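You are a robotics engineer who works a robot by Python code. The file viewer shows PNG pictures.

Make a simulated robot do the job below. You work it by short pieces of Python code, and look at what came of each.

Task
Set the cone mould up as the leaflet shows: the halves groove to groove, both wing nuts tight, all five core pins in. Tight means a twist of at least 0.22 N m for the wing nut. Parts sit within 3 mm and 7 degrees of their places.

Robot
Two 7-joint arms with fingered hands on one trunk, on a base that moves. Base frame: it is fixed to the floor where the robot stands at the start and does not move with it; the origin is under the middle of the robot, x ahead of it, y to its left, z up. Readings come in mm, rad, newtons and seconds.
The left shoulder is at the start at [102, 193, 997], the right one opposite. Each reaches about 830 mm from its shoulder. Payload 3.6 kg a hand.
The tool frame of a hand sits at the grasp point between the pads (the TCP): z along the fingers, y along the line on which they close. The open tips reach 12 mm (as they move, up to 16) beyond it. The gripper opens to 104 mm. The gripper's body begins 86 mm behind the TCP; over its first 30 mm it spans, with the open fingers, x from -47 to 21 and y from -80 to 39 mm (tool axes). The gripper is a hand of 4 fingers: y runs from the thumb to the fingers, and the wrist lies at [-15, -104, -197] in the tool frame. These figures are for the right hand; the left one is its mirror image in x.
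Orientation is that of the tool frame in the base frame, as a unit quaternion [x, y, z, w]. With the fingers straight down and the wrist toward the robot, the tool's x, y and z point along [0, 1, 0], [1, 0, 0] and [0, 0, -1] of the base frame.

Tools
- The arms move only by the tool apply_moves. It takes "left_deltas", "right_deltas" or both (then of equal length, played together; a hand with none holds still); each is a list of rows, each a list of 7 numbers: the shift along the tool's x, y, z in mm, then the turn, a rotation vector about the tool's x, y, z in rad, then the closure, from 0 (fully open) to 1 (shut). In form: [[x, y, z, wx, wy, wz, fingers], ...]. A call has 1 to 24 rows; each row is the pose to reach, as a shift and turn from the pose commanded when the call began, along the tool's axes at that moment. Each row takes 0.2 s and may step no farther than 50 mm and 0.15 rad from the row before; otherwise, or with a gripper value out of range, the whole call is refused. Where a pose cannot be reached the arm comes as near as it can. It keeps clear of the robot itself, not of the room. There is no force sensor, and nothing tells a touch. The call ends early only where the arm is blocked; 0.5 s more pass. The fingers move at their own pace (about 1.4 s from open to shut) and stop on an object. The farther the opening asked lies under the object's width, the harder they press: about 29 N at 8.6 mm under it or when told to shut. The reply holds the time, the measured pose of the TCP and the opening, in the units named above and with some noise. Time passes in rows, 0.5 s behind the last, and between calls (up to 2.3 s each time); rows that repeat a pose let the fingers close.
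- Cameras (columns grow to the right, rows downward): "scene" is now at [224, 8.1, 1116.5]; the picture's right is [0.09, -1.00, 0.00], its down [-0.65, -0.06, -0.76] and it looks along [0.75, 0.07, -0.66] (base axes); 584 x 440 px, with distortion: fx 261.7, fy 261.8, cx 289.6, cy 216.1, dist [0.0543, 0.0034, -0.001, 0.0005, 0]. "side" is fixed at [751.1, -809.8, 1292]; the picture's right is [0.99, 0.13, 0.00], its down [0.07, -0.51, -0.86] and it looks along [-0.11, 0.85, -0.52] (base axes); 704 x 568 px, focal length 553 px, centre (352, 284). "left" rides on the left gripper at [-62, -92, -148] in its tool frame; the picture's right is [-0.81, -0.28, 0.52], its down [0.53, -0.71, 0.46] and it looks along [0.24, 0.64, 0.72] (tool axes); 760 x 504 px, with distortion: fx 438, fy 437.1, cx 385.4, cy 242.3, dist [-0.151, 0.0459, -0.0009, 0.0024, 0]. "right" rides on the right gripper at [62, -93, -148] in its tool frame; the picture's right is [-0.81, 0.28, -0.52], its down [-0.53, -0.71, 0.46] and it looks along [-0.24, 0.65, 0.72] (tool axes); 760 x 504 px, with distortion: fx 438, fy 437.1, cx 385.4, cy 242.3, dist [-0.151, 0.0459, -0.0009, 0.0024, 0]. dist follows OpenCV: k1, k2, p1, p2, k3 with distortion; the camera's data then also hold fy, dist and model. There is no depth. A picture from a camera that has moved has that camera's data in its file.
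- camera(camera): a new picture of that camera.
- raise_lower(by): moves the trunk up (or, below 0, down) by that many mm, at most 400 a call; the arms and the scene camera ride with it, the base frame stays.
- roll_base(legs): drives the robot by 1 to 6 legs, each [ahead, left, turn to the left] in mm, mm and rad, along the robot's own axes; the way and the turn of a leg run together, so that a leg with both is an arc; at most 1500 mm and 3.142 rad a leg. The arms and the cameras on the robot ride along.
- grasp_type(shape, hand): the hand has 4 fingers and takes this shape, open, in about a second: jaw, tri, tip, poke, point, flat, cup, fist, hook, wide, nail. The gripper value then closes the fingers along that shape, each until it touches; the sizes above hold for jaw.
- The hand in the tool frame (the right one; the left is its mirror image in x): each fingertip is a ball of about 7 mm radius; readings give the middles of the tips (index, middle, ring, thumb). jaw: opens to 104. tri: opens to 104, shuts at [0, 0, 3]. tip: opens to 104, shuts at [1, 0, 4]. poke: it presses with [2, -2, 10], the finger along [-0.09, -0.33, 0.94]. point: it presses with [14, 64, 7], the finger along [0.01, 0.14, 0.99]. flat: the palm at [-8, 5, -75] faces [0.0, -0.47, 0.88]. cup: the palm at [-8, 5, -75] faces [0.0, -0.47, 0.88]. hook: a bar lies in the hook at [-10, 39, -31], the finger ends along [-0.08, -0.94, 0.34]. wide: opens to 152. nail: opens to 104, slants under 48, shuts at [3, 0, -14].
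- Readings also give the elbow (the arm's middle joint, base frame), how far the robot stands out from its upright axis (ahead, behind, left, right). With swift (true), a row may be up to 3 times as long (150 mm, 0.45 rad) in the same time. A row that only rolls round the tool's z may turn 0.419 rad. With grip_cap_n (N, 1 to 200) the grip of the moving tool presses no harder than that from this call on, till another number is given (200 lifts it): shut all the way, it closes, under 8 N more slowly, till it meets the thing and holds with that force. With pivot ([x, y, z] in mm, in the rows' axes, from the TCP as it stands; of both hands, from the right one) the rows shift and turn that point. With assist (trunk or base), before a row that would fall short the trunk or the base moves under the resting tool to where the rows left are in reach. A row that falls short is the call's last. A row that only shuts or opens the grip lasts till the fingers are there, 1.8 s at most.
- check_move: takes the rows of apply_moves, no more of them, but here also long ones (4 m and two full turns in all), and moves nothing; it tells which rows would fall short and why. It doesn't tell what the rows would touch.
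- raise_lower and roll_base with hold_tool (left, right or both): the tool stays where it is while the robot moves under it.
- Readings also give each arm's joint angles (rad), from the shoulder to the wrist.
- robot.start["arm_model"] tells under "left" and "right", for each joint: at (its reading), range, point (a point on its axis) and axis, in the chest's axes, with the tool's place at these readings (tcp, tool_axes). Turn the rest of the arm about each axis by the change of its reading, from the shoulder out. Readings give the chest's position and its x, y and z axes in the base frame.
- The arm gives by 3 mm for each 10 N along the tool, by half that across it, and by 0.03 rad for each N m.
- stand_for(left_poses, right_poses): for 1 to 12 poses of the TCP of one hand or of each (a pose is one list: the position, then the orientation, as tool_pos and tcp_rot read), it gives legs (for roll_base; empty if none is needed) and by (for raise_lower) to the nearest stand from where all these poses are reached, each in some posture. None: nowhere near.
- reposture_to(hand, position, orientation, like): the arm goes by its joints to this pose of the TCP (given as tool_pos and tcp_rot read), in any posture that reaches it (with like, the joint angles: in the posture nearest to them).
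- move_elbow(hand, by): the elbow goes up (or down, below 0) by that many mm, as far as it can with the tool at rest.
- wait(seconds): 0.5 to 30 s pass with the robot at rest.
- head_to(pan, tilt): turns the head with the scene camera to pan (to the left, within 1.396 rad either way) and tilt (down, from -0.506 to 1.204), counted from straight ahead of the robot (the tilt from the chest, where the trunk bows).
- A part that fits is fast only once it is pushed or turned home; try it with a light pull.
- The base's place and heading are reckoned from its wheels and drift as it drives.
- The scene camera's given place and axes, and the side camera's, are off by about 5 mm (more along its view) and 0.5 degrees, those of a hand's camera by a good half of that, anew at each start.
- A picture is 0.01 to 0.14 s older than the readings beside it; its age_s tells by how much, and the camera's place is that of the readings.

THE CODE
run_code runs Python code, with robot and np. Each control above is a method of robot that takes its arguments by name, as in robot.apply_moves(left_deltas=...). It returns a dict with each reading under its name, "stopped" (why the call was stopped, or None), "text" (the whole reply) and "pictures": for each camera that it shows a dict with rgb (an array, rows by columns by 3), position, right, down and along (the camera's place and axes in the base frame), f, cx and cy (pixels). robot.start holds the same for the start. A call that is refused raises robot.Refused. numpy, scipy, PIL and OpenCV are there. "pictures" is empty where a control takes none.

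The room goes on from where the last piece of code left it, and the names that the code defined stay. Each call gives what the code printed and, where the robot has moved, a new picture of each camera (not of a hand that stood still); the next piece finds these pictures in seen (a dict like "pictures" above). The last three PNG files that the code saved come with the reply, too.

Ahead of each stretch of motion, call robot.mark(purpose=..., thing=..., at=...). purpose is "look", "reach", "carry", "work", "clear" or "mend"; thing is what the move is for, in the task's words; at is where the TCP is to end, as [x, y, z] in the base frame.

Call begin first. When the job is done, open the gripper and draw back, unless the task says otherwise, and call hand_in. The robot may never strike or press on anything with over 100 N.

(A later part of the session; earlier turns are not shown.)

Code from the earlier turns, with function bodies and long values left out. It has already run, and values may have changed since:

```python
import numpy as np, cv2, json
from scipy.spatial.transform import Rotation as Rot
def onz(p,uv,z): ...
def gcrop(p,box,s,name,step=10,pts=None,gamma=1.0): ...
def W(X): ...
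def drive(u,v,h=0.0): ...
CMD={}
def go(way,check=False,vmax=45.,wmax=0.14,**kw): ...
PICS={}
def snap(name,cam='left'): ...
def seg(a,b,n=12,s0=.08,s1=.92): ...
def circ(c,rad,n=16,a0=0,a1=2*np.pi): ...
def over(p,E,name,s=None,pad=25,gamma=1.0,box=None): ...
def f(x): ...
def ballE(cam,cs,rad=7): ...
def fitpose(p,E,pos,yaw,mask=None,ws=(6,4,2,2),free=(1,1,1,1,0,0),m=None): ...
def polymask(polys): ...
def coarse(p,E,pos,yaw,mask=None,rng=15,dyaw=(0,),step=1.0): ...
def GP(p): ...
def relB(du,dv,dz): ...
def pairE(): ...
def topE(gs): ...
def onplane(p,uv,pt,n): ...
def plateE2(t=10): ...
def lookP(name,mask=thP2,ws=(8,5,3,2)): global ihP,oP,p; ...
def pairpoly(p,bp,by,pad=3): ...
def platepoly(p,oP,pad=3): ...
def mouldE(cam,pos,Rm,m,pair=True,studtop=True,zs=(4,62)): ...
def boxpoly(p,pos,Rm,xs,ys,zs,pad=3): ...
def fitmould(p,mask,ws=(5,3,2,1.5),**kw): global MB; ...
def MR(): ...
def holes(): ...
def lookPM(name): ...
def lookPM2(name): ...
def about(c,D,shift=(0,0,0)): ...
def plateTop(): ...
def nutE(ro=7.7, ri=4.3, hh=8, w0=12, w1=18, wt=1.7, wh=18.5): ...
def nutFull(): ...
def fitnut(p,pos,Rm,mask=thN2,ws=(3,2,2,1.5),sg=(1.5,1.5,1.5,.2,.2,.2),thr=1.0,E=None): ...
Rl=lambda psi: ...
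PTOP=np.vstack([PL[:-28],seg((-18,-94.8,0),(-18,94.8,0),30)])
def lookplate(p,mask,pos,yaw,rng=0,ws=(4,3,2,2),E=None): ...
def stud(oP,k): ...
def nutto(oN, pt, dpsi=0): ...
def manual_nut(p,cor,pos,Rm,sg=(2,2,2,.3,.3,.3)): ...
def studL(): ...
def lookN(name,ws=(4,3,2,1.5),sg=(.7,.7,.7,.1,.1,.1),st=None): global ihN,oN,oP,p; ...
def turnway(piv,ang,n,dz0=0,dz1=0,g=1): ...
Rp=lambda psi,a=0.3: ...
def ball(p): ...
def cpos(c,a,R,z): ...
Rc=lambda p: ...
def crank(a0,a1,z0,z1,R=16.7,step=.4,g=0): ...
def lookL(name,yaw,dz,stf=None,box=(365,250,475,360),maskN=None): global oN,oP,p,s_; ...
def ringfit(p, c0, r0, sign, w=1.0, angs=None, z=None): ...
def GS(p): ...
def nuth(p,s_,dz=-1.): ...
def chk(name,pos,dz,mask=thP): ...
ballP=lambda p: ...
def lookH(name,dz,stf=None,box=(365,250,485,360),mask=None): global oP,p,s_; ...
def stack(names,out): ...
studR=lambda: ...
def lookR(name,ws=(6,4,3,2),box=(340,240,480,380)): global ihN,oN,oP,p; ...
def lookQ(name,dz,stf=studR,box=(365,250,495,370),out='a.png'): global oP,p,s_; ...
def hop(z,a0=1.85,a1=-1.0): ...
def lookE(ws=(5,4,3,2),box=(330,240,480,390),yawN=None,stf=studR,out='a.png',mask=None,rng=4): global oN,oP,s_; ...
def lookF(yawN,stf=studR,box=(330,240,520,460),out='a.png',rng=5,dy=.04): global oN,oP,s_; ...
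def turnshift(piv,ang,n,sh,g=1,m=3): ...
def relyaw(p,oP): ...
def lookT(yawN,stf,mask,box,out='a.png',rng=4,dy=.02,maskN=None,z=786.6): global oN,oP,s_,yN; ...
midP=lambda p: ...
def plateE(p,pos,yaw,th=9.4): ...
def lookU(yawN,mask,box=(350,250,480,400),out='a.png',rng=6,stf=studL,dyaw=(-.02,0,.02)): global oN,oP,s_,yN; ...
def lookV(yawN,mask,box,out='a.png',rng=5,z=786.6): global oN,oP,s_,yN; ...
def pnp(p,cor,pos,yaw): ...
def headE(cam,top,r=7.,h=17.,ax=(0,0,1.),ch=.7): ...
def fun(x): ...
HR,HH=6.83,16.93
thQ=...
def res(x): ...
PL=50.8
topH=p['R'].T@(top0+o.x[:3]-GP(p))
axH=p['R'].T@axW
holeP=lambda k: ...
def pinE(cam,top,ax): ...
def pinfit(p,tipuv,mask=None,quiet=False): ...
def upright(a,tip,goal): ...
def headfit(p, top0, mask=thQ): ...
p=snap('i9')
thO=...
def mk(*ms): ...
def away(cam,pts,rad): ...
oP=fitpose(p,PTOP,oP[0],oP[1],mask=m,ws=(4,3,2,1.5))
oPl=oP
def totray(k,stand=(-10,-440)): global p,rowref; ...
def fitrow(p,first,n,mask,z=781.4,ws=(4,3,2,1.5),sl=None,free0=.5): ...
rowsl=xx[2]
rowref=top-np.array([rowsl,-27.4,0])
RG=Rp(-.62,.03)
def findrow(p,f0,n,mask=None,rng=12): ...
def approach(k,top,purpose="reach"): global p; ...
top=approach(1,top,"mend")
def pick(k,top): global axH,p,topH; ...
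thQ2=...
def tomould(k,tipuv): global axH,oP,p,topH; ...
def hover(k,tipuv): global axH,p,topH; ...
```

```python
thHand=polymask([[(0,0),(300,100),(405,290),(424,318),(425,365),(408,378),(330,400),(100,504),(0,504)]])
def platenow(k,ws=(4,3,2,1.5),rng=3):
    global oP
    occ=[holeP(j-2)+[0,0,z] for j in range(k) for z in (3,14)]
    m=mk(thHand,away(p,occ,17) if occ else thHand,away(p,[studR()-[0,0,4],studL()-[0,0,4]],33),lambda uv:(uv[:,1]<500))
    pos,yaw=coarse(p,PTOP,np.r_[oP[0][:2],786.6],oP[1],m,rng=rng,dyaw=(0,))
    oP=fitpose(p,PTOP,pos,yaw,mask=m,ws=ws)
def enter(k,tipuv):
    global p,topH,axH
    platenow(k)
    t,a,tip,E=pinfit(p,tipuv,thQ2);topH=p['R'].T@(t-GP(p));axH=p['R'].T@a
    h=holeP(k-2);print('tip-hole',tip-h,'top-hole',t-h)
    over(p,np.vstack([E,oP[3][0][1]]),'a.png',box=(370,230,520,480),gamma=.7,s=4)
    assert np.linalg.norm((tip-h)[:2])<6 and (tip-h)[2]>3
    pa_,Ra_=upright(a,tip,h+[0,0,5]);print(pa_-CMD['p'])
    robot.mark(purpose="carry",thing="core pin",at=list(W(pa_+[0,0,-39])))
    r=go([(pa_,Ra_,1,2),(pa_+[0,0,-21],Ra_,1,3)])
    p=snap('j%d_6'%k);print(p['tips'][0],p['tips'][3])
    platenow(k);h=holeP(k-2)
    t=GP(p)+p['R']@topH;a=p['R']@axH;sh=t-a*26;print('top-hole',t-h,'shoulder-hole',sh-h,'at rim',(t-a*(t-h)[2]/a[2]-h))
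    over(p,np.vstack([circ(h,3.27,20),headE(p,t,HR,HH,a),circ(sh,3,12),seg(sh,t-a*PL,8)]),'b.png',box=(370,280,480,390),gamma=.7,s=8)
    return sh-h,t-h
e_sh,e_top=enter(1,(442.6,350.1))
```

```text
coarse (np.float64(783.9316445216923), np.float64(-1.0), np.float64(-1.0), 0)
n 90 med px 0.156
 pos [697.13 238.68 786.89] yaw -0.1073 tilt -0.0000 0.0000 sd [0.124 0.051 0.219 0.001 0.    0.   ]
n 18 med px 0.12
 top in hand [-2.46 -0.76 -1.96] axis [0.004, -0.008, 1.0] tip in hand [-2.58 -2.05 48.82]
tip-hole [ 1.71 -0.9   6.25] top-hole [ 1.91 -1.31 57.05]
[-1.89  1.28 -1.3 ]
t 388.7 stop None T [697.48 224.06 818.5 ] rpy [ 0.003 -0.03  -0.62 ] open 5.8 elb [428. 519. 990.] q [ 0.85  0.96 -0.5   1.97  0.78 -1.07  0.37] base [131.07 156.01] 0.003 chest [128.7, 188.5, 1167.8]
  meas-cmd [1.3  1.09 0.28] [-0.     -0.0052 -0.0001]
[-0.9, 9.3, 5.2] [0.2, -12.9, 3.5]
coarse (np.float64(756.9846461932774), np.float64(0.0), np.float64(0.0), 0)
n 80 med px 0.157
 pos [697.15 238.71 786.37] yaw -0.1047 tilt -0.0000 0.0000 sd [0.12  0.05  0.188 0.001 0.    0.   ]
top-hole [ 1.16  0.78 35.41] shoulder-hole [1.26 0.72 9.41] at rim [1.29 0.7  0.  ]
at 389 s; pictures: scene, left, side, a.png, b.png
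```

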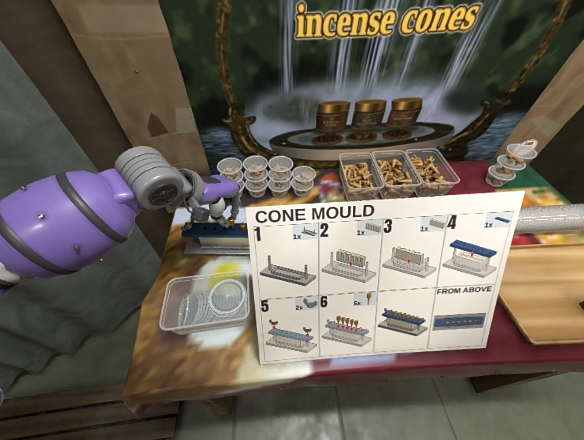

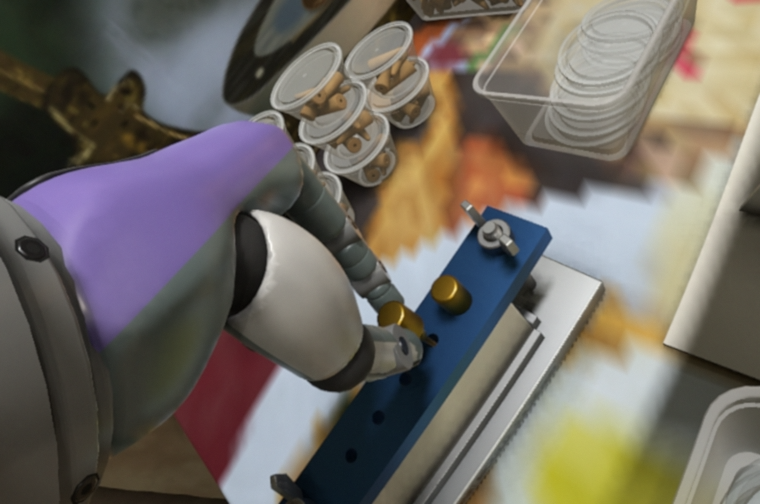

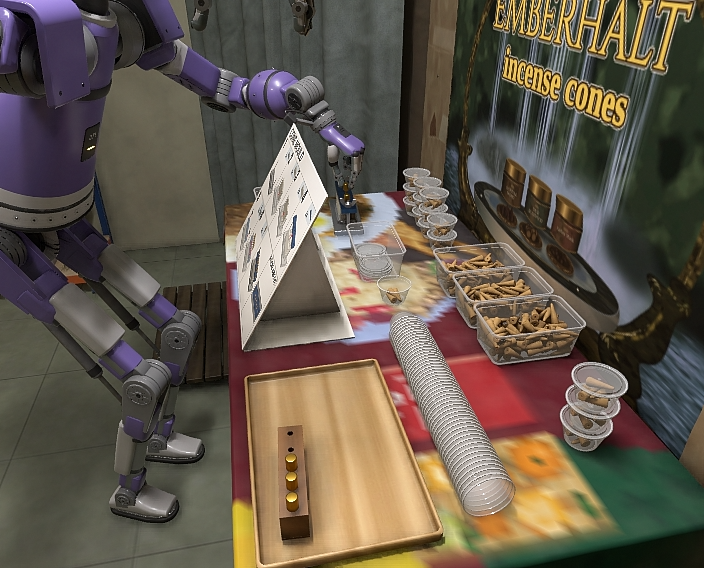

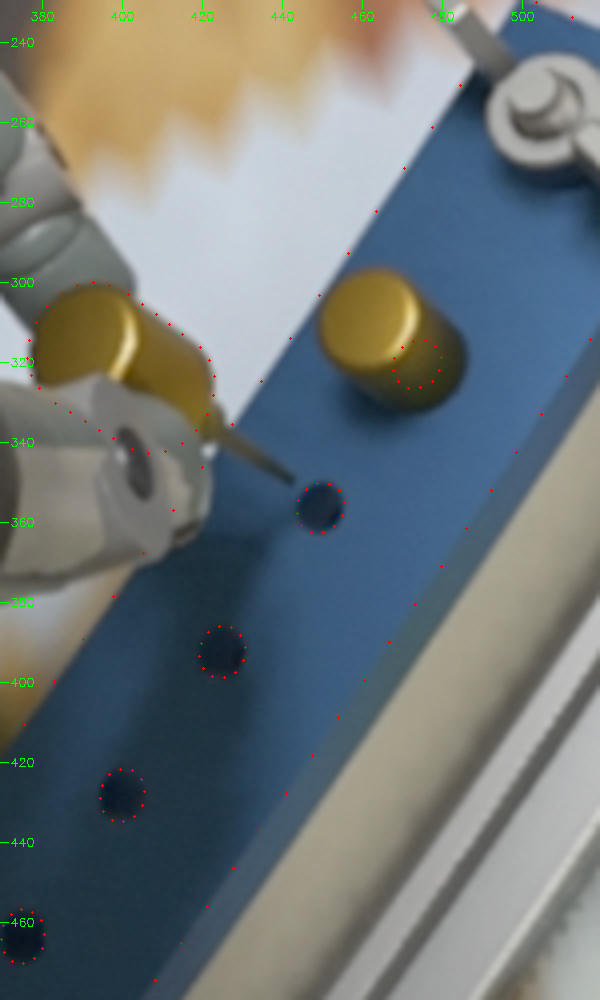

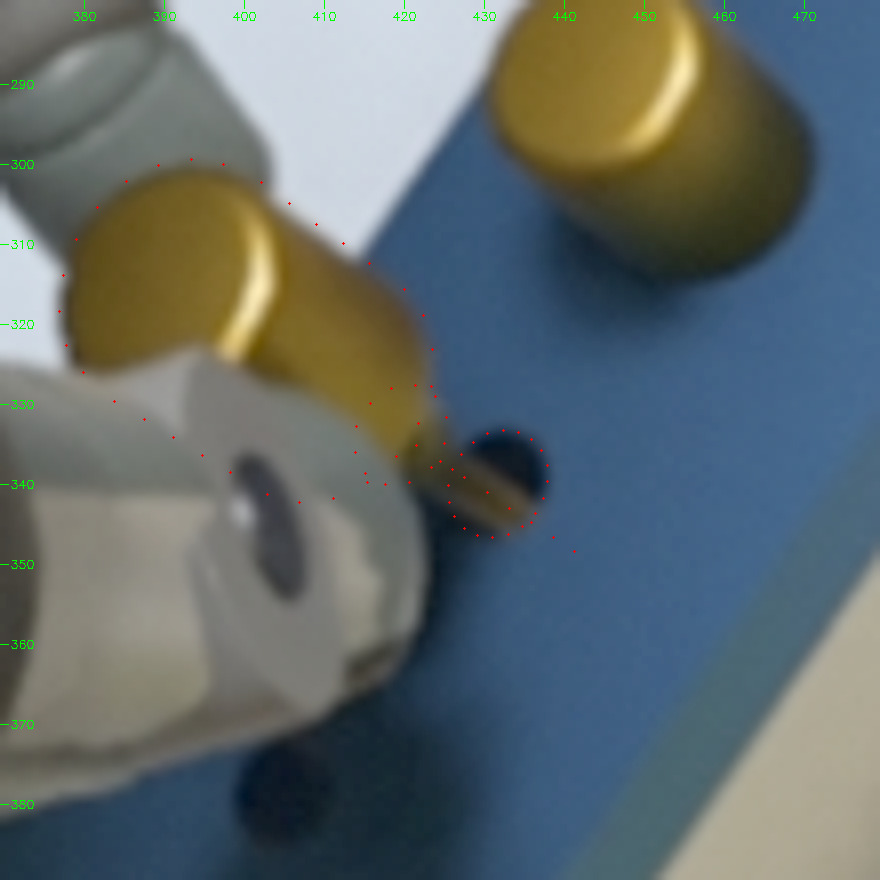

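```python
def seat(k,e_sh,e_top,over_=2.0,cap=8):
    global p
    b=CMD['p']-np.r_[e_sh[:2],0];dz=e_top[2]-HH+over_
    robot.mark(purpose="work",thing="core pin",at=list(W(b-[0,0,dz])))
    r=go([(b+[0,0,-3],CMD['R'],1,1),(b+[0,0,-dz],CMD['R'],1,4)],grip_cap_n=cap)
    p=snap('j%d_7'%k);print(p['tips'][0],p['tips'][3])
    platenow(k+1);h=holeP(k-2)
    t=GP(p)+p['R']@topH;print('top-hole by hand',t-h)
    xh,E=headfit(p,h+[0,0,HH],thQ2)
    over(p,np.vstack([headE(p,h+[0,0,HH],HR,HH)]),'a.png',box=(360,260,470,370),gamma=.7,s=8)
seat(1,e_sh,e_top,3.0,10)
```

```text
t 390.0 stop None T [694.77 222.36 798.1 ] rpy [ 0.003 -0.03  -0.62 ] open 5.4 elb [423. 517. 979.] q [ 0.82  0.94 -0.52  1.94  0.74 -1.03  0.36] base [131.1 156.1] 0.003 chest [128.5, 188.5, 1167.9]
  meas-cmd [-0.15  0.11  1.36] [-0.     -0.0052 -0.0001]
[-1.8, 10.4, 4.8] [0.2, -12.9, 3.5]
coarse (np.float64(523.4751514188214), np.float64(-2.0), np.float64(1.0), 0)
n 58 med px 0.17
 pos [695.82 239.79 786.21] yaw -0.1044 tilt -0.0000 0.0000 sd [0.109 0.055 0.151 0.001 0.    0.   ]
top-hole by hand [-0.25  0.33 15.67]
n 17 med px 0.081
 head offset [-0.05 -0.34 -0.68  0.   -0.  ] sd [0.24 0.09 0.31 0.01 0.01]
at 390 s; pictures: scene, left, side, a.png
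```

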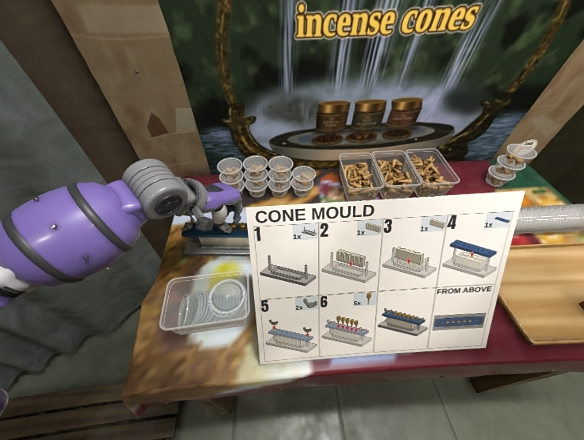

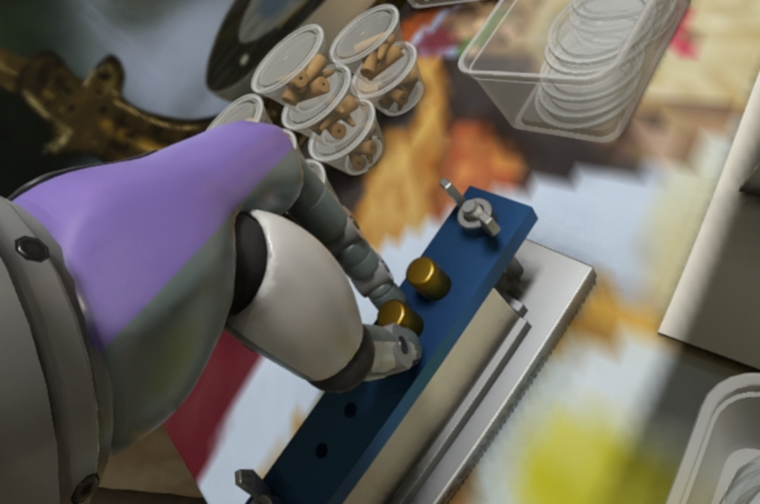

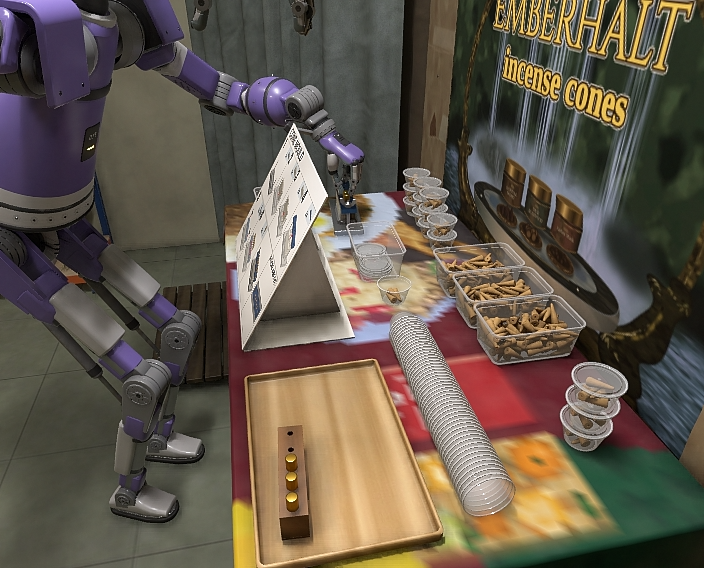

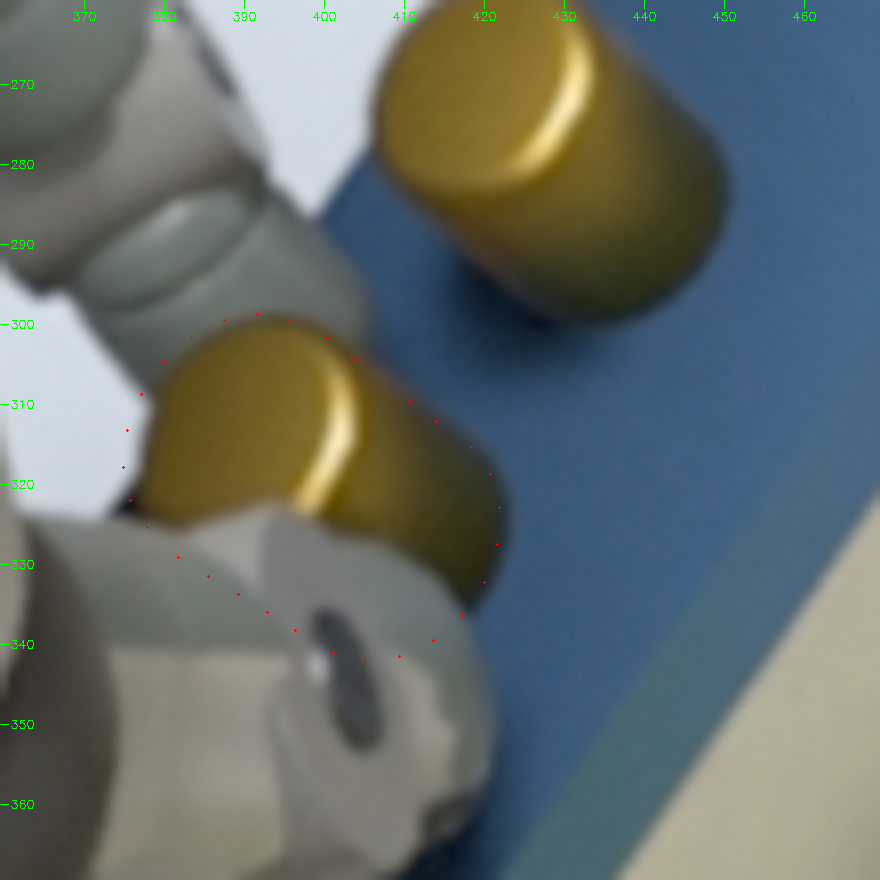

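```python
b0=CMD['p'].copy()
robot.mark(purpose="work",thing="core pin",at=list(W(b0+[0,0,5.5])))
r=go([(b0+[0,0,5.5],CMD['R'],1,2)],grip_cap_n=8)
p=snap('j1_8');print(p['tips'][0],p['tips'][3])
platenow(2);h=holeP(-1)
t=GP(p)+p['R']@topH;print('top-hole by hand',t-h)
xh,E=headfit(p,h+[0,0,HH+1.5],thQ2)
over(p,np.vstack([headE(p,h+[0,0,HH],HR,HH)]),'a.png',box=(360,260,470,370),gamma=.7,s=8)
```

```text
t 390.8 stop None T [695.95 223.32 801.4 ] rpy [ 0.003 -0.03  -0.62 ] open 5.4 elb [425. 515. 978.] q [ 0.83  0.94 -0.52  1.94  0.75 -1.04  0.36] base [131.07 156.01] 0.003 chest [128.7, 188.5, 1167.8]
  meas-cmd [ 1.03  1.07 -0.84] [-0.     -0.0052 -0.0001]
[-0.6, 10.4, 4.8] [-1.0, -12.7, 3.3]
coarse (np.float64(543.3433726475228), np.float64(3.0), np.float64(0.0), 0)
n 60 med px 0.131
 pos [698.23 239.32 786.83] yaw -0.1053 tilt -0.0000 0.0000 sd [0.13  0.063 0.181 0.001 0.    0.   ]
top-hole by hand [-0.41 -0.07 18.55]
n 18 med px 0.208
 head offset [-0.02 -0.5  -0.22 -0.   -0.  ] sd [0.24 0.1  0.31 0.01 0.01]
at 391 s; pictures: scene, side, a.png
```

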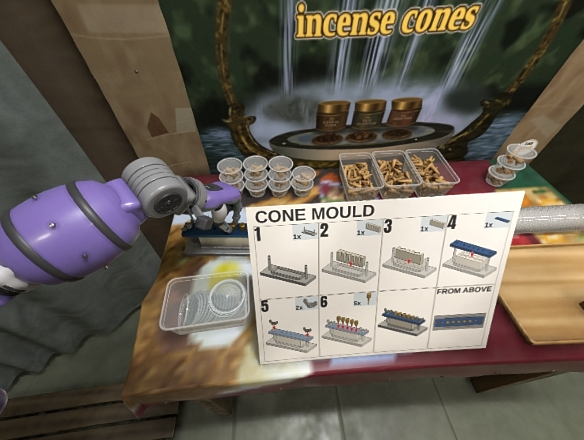

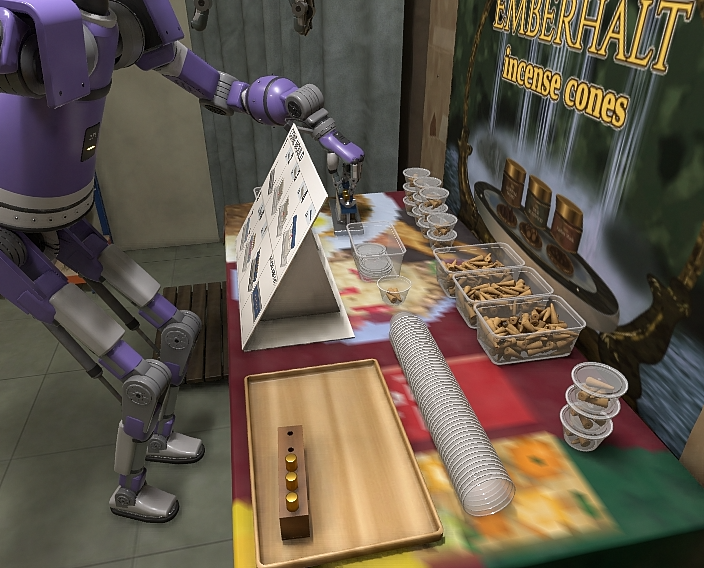

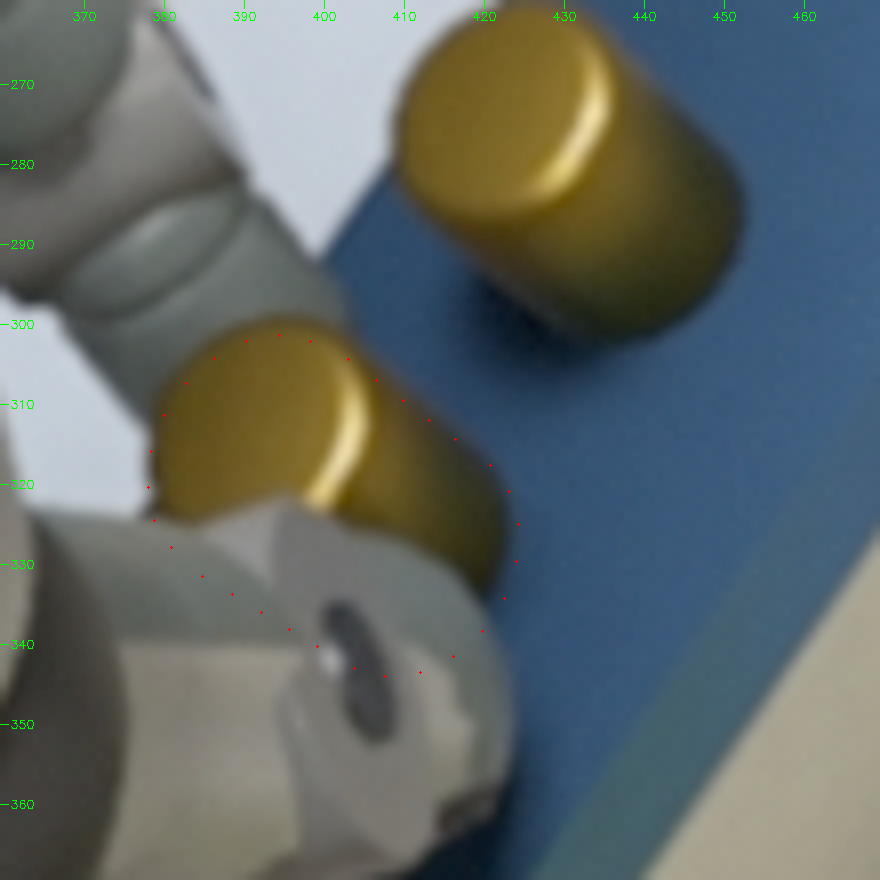

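```python
def release(k):
    global p
    robot.mark(purpose="clear",thing="core pin",at=list(W(CMD['p']+[0,0,34])))
    b=CMD['p'].copy()
    r=go([(b+[0,0,1.5],CMD['R'],.68,1),(b+[0,0,2.5],CMD['R'],.68,1),(b+[0,0,34],CMD['R'],.66,2)])
    p=snap('j%d_9'%k)
    global thHand
    keep=thHand;thHand=thO;platenow(k+1);thHand=keep
    Es=[]
    for j in range(k+1):
        xh,E=headfit(p,holeP(j-2)+[0,0,HH],thO);Es.append(headE(p,holeP(j-2)+[0,0,HH],HR,HH))
    over(p,np.vstack(Es),'a.png',pad=20,gamma=.7,s=5)
robot.mark(purpose="work",thing="core pin",at=list(W(b0)))
r=go([(b0+[0,0,.5],CMD['R'],1,2)])
release(1)
```

```text
t 391.5 stop None T [695.85 222.72 799.2 ] rpy [ 0.003 -0.03  -0.62 ] open 7.0 elb [422. 518. 980.] q [ 0.82  0.94 -0.52  1.93  0.74 -1.03  0.36] base [131.07 156.01] 0.003 chest [128.3, 188.4, 1167.9]
  meas-cmd [0.93 0.47 1.96] [-0.     -0.0052 -0.0001]
t 392.8 stop None T [695.97 222.79 830.7 ] rpy [ 0.004 -0.028 -0.62 ] open 31.1 elb [427. 520. 993.] q [ 0.87  0.96 -0.49  1.99  0.79 -1.11  0.38] base [131.07 156.01] 0.003 chest [128.6, 188.5, 1167.8]
  meas-cmd [ 1.06  0.54 -0.54] [ 0.0019 -0.0046 -0.0001]
coarse (np.float64(644.4985840858845), np.float64(0.0), np.float64(0.0), 0)
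n 62 med px 0.109
 pos [698.02 238.77 786.71] yaw -0.1043 tilt -0.0000 0.0000 sd [0.142 0.072 0.237 0.001 0.    0.   ]
n 27 med px 0.173
 head offset [ 0.04 -0.03 -0.01 -0.   -0.  ] sd [0.23 0.09 0.38 0.01 0.01]
n 22 med px 0.164
 head offset [ 0.19  0.53  0.58 -0.01 -0.01] sd [0.24 0.09 0.38 0.01 0.01]
at 393 s; pictures: scene, left, side, a.png
```

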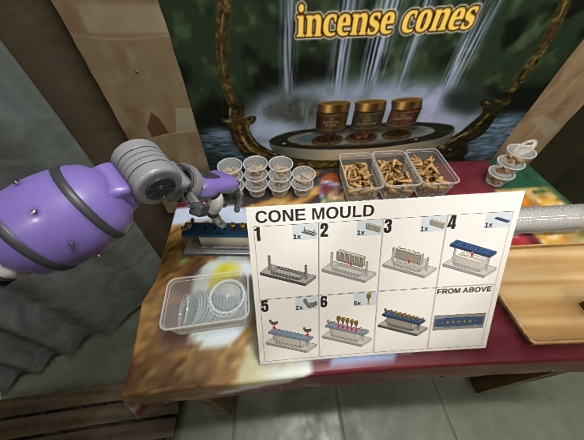

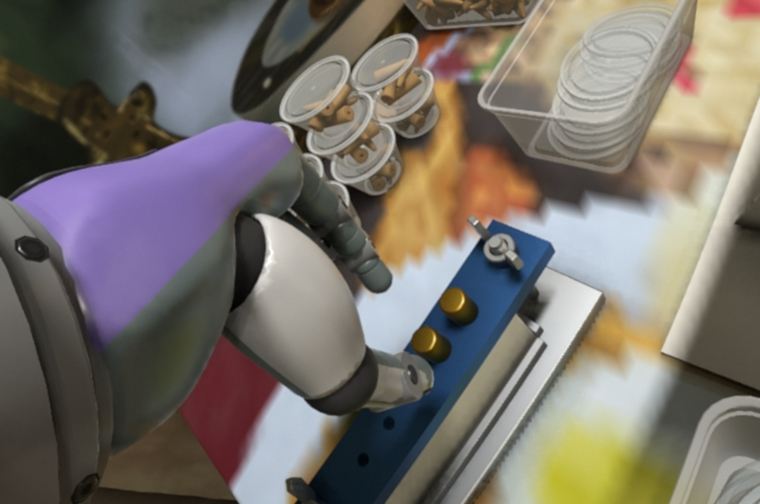

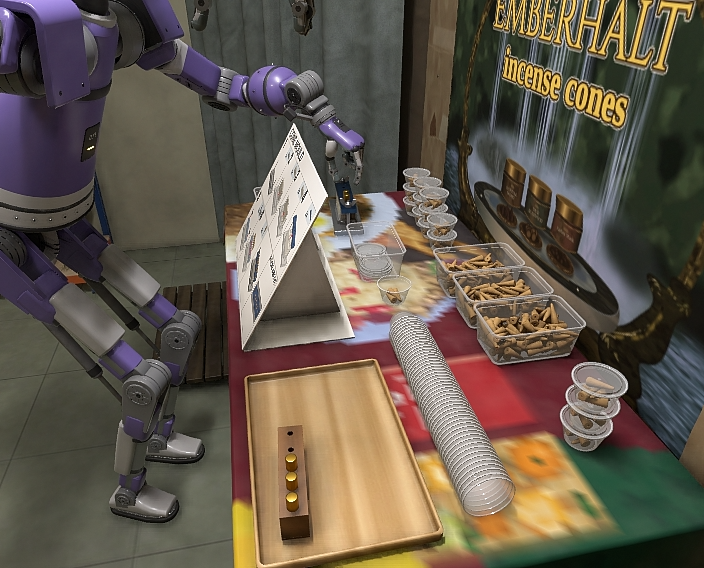

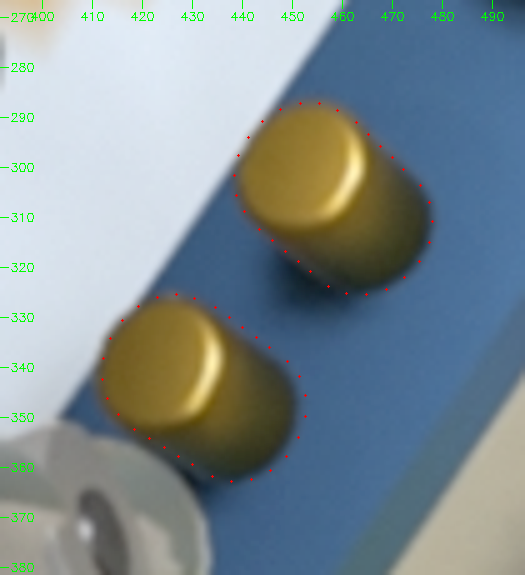

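```python
oPl=oP
def totray(k,stand):
    global p
    f0=rowref+np.array([rowsl,-27.42,0])*k;f0[2]=781.4
    robot.mark(purpose="reach",thing="core pin",at=list(W(f0+[0,0,-3])))
    way=[(np.r_[CMD['p'][:2]+[0,3],940.],RG,.66),(np.array([672,205,1048.]),RG,.66)]
    go(way);drive(*stand)
    p=snap('j%d_0'%k)
    top,xx,E=findrow(p,f0,5-k);print('pin',top,xx);over(p,E,'b.png',pad=25,s=5)
    assert np.linalg.norm((top-f0)[:2])<12
    return top
top=totray(2,(-10,-445))
top=approach(2,top)
```

```text
t 394.5 stop None T [ 670.95  204.2  1047.9 ] rpy [ 0.005  0.026 -0.62 ] open 34.0 elb [ 509.  482. 1067.] q [ 1.47  0.91 -0.46  2.11  1.15 -1.75  0.52] base [131.07 156.01] 0.003 chest [128.7, 188.4, 1168.0]
  meas-cmd [-1.05 -0.8  -0.1 ] [ 0.0018 -0.0057  0.0001]
t 400.4 stop None T [ 537.24 -394.6  1047.9 ] rpy [ 0.004  0.025 -0.623] open 34.0 elb [ 374. -122. 1065.] q [ 1.47  0.91 -0.46  2.1   1.15 -1.75  0.51] base [   1.03 -442.9 ] 0.003 chest [199.8, -420.6, 1167.9]
coarse (np.float64(1170.5307706633664), np.float64(6.0), np.float64(0.0), 0)
n 80 med px 0.217
pin [ 477.53 -557.33  781.65] [ 477.38 -557.1    -2.87  781.65    0.15   -0.24]
t 402.4 stop None T [ 474.76 -558.04  807.  ] rpy [ 0.005  0.024 -0.623] open 34.0 elb [ 344. -215.  940.] q [ 1.13  0.54 -0.95  2.    0.41 -1.43  0.77] base [   0.96 -443.09] 0.003 chest [199.4, -420.7, 1168.3]
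  meas-cmd [-2.78 -2.7  -0.65] [ 0.0005 -0.0082 -0.0027]
coarse (np.float64(668.421191920751), np.float64(0.0), np.float64(0.0), 0)
n 73 med px 0.349
pin [ 476.02 -557.58  782.77] [ 476.18 -557.2    -2.78  782.77   -0.16   -0.38] [0.6, 24.9, 3.7] [0.5, -25.3, 3.6]
at 402 s; pictures: scene, right, left, side, b.png, c.png
```

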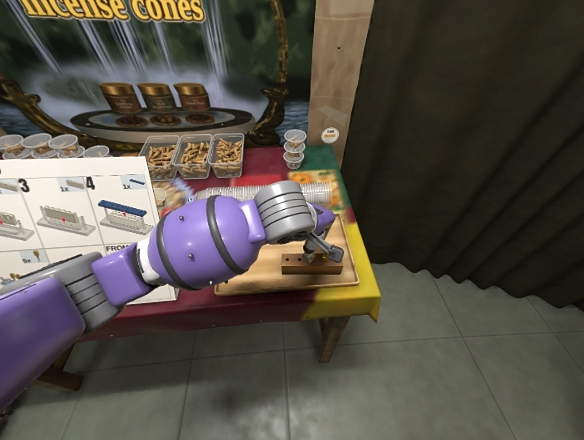

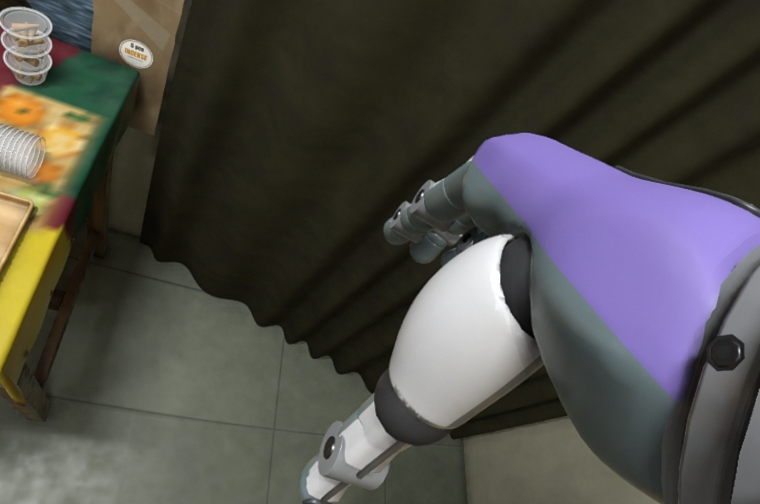

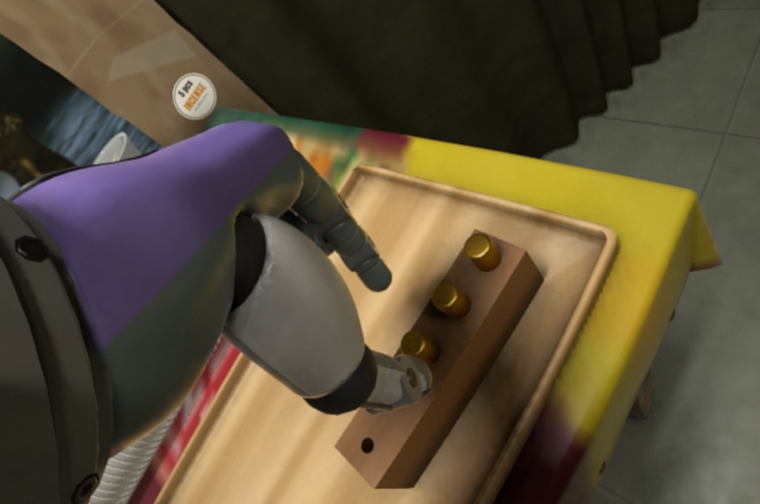

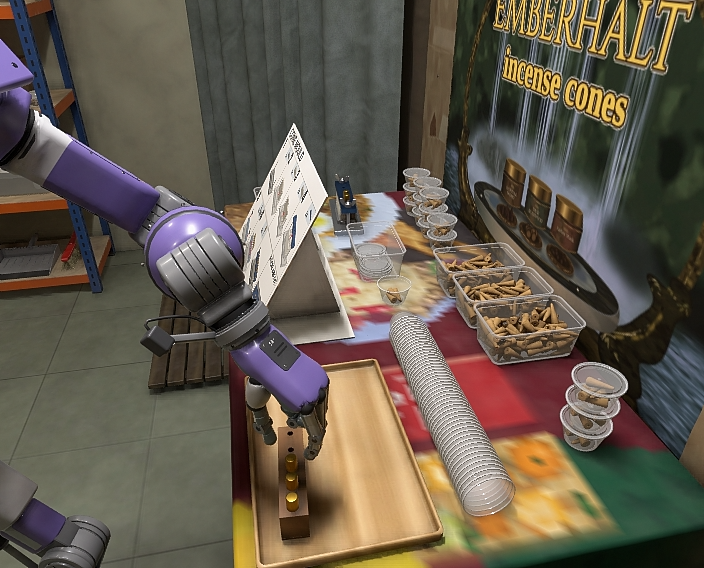

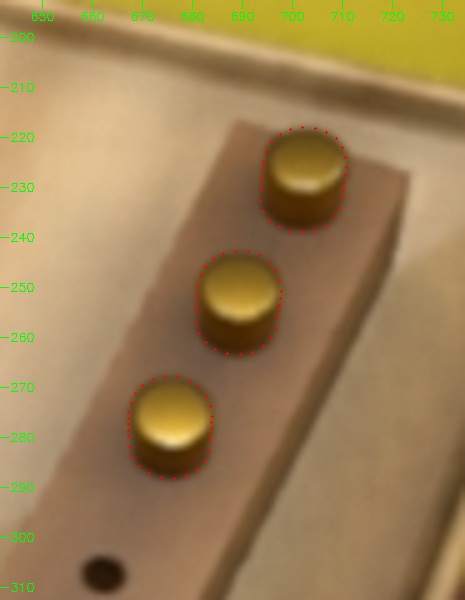

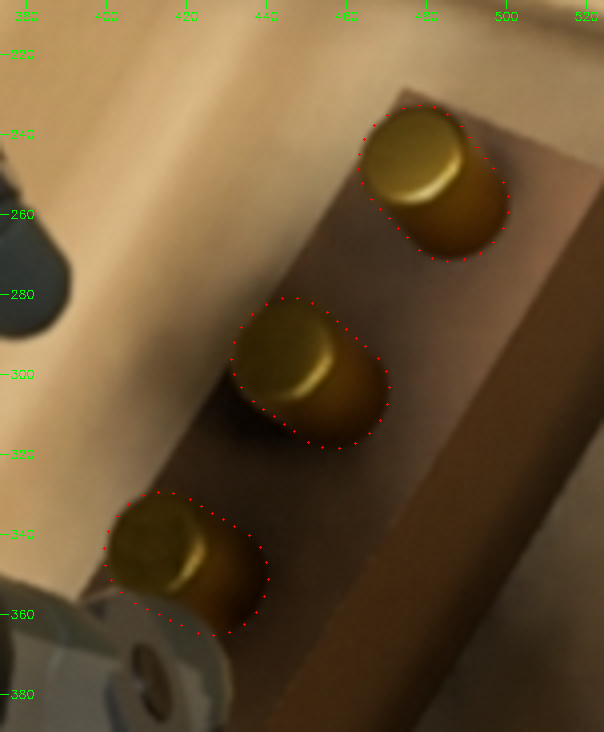

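```python
pick(2,top)
```

```text
d [ -0.59   5.88 -29.14] [ 476.94 -549.45  778.51]
t 405.4 stop None T [ 476.35 -550.12  778.9 ] rpy [-0.002  0.034 -0.62 ] open 4.1 elb [ 334. -205.  935.] q [ 1.08  0.56 -0.96  1.97  0.38 -1.35  0.76] base [   0.96 -443.09] 0.003 chest [199.5, -420.9, 1168.3]
  meas-cmd [-0.59 -0.67  0.64] [0.0007 0.0044 0.0002]
[-1.8, 4.4, 2.7] [-0.8, -10.8, 1.8]
n 52 med px 0.236
top in hand [-4.26 -0.52 -0.78] [ 474.65 -556.58  781.94]
Traceback (most recent call last):
  File "code188", line 1, in <module>
    pick(2,top)
    ~~~~^^^^^^^
  File "code180", line 11, in pick
    assert 5<r['left_opening']<13.5 and p['tips'][3][1]>-15.5 and p['tips'][0][1]<15.5 and abs(topH[0]+1)<2.2 and -6<topH[2]<-.5
           ^^^^^^^^^^^^^^^^^^^^^^^^^^^^^^^^^^^^^^^^^^^^^^^^^^^^^^^^^^^^^^^^^^^^^^^^^^^^^^^^^^^^^^^^^^^^^^^^^^^^^^^^^^^^^^^^^^^^^
AssertionError
at 405 s; pictures: scene, left, side, a.png
```

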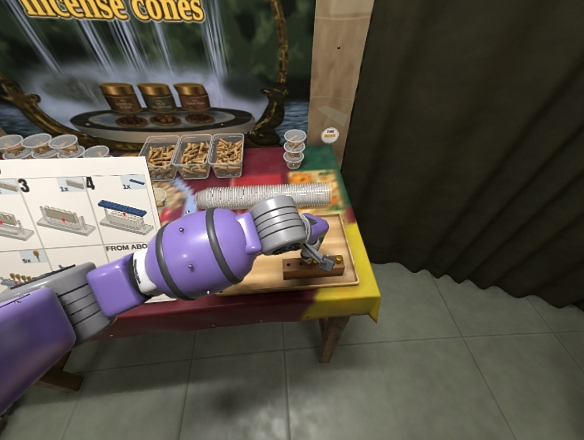

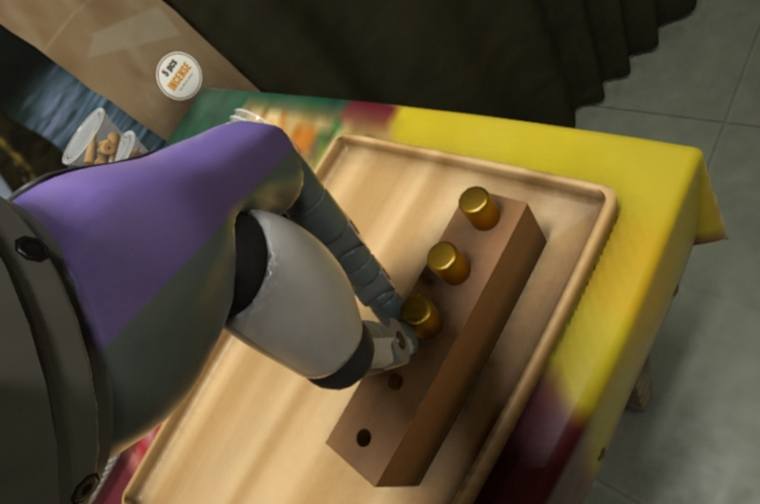

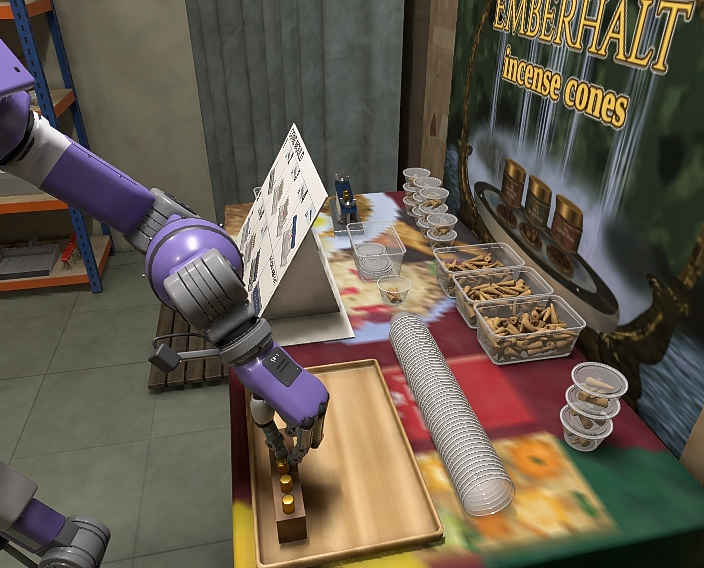

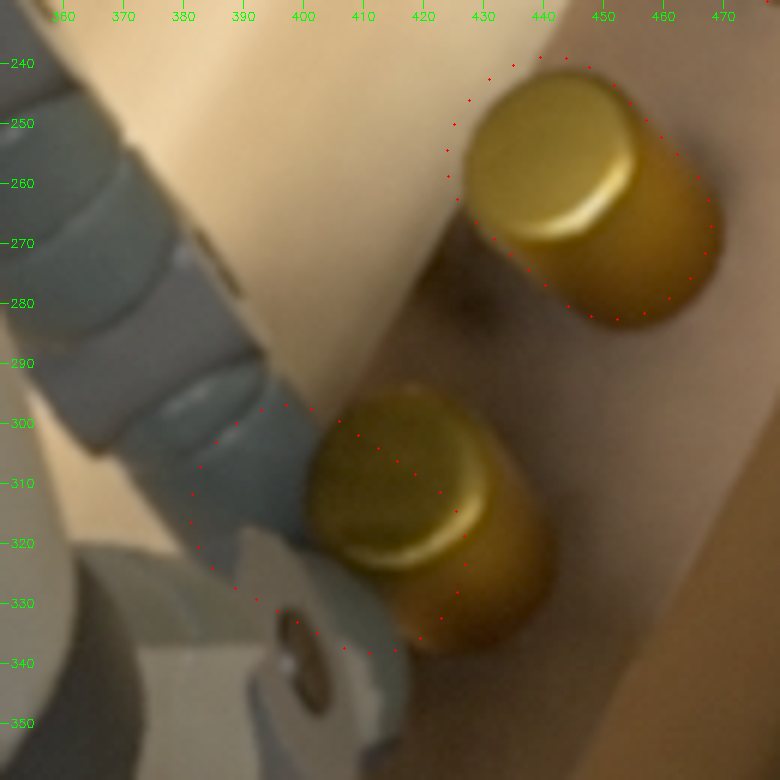

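```python
P3=np.array([onz(p,uv,781.4) for uv in ((415.5,308.5),(441.2,254.6),(473,199.5))]);print(P3)
rowsl=(P3[2,0]-P3[0,0])/2
thC=polymask([[(0,0),(300,100),(398,292),(401,318),(412,326),(420,340),(420,365),(408,378),(330,400),(100,504),(0,504)]])
top,xx,E=fitrow(p,P3[0],3,thC,free0=1.5,ws=(3,2,1.5));print(top,xx,'in hand',p['R'].T@(top-GP(p)))
over(p,E,'a.png',box=(370,170,520,350),gamma=.7,s=5)
for k_ in ('i2','j1_1','j2_1'):
    print(k_,PICS[k_]['tcp'],GP(PICS[k_]))
```

```text
[[ 466.71 -561.71  781.4 ]
 [ 468.32 -586.49  781.4 ]
 [ 467.42 -614.04  781.4 ]]
n 45 med px 0.56
[ 466.58 -561.33  782.5 ] [ 467.01 -561.49    0.21  782.5    -0.43    0.16] in hand [-12.82  -4.35  -1.19]
i2 [ 473.4  -509.16  808.  ] [ 473.   -513.4   809.43]
j1_1 [ 475.75 -528.2   806.7 ] [ 477.5  -530.66  808.95]
j2_1 [ 474.76 -558.04  807.  ] [ 477.15 -562.6   809.31]
at 405 s; pictures: a.png
```

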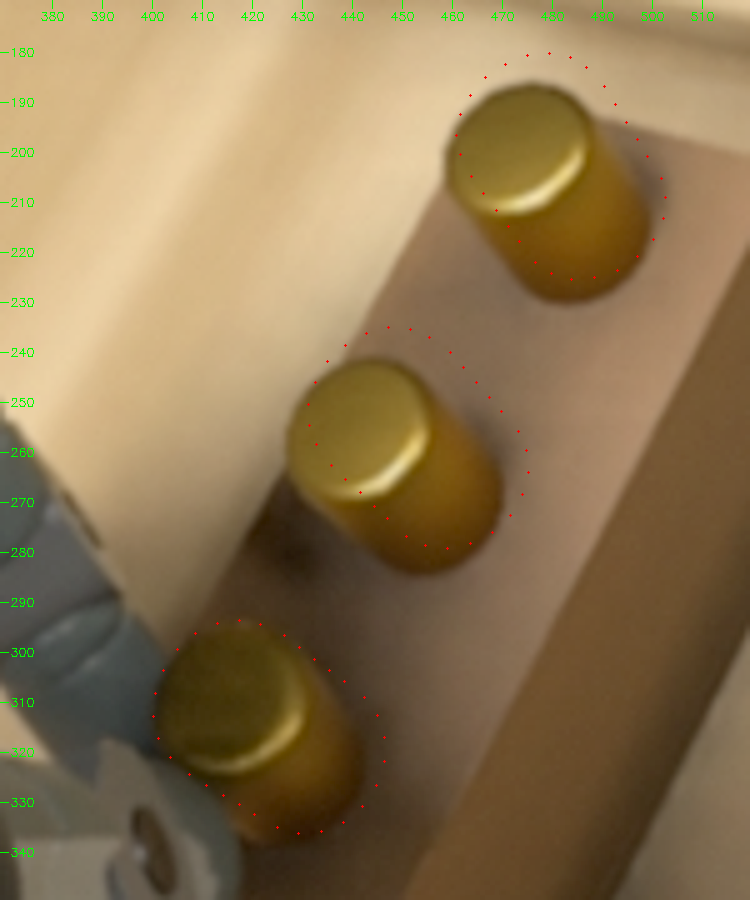

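```python
top=np.array([469.0,-559.0,781.5]);rowsl=-.8
d=top-(GP(p)+p['R']@np.array([-.7,0.,-2.6]));d[2]=0;tg=CMD['p']+d;print(d)
robot.mark(purpose="mend",thing="core pin",at=list(W(tg)))
r=go([(CMD['p'],RG,.68,1),(CMD['p']+d*.1,RG,.68,1),(tg,RG,.68,2)])
p=snap('j2_2b');print(p['tips'][0],p['tips'][3])
def findrow(p,f0,n,mask=None,rng=12):
    E=np.vstack([headE(p,f0+[rowsl*i,-np.sqrt(27.63**2-rowsl**2)*i,0],HR,HH) for i in range(n)]);E[:,:3]-=f0
    pos,yaw=coarse(p,E,f0,0.,mask or (lambda uv:np.ones(len(uv),bool)),rng=rng,dyaw=(0,))
    return fitrow(p,pos,n,mask,ws=(3,2,1.5),free0=1.)
top,xx,E=findrow(p,top,3,thO,rng=4);print(top,xx,'in hand',p['R'].T@(top-GP(p)))
tp=np.array(p['tips'])
over(p,np.vstack([E,ballE(p,[GP(p)+p['R']@tp[i] for i in(0,3)])]),'a.png',box=(340,180,500,400),gamma=.7,s=4.5)
```

```text
[-8.19 -4.99  0.  ]
t 411.4 stop None T [ 467.52 -555.09  778.8 ] rpy [-0.002  0.034 -0.62 ] open 29.2 elb [ 329. -210.  931.] q [ 1.07  0.54 -0.97  1.98  0.36 -1.37  0.78] base [   0.96 -443.09] 0.003 chest [199.5, -421.0, 1168.3]
  meas-cmd [-1.22 -0.65  0.54] [0.0007 0.0044 0.0002]
[0.1, 23.0, 5.0] [0.3, -24.6, 2.8]
coarse (np.float64(901.6337811031552), np.float64(-1.0), np.float64(1.0), 0)
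n 86 med px 0.346
[ 466.66 -558.49  782.03] [ 467.7  -557.86   -0.73  782.03   -1.04   -0.62] in hand [-1.33 -1.44 -2.25]
at 411 s; pictures: scene, left, side, a.png
```

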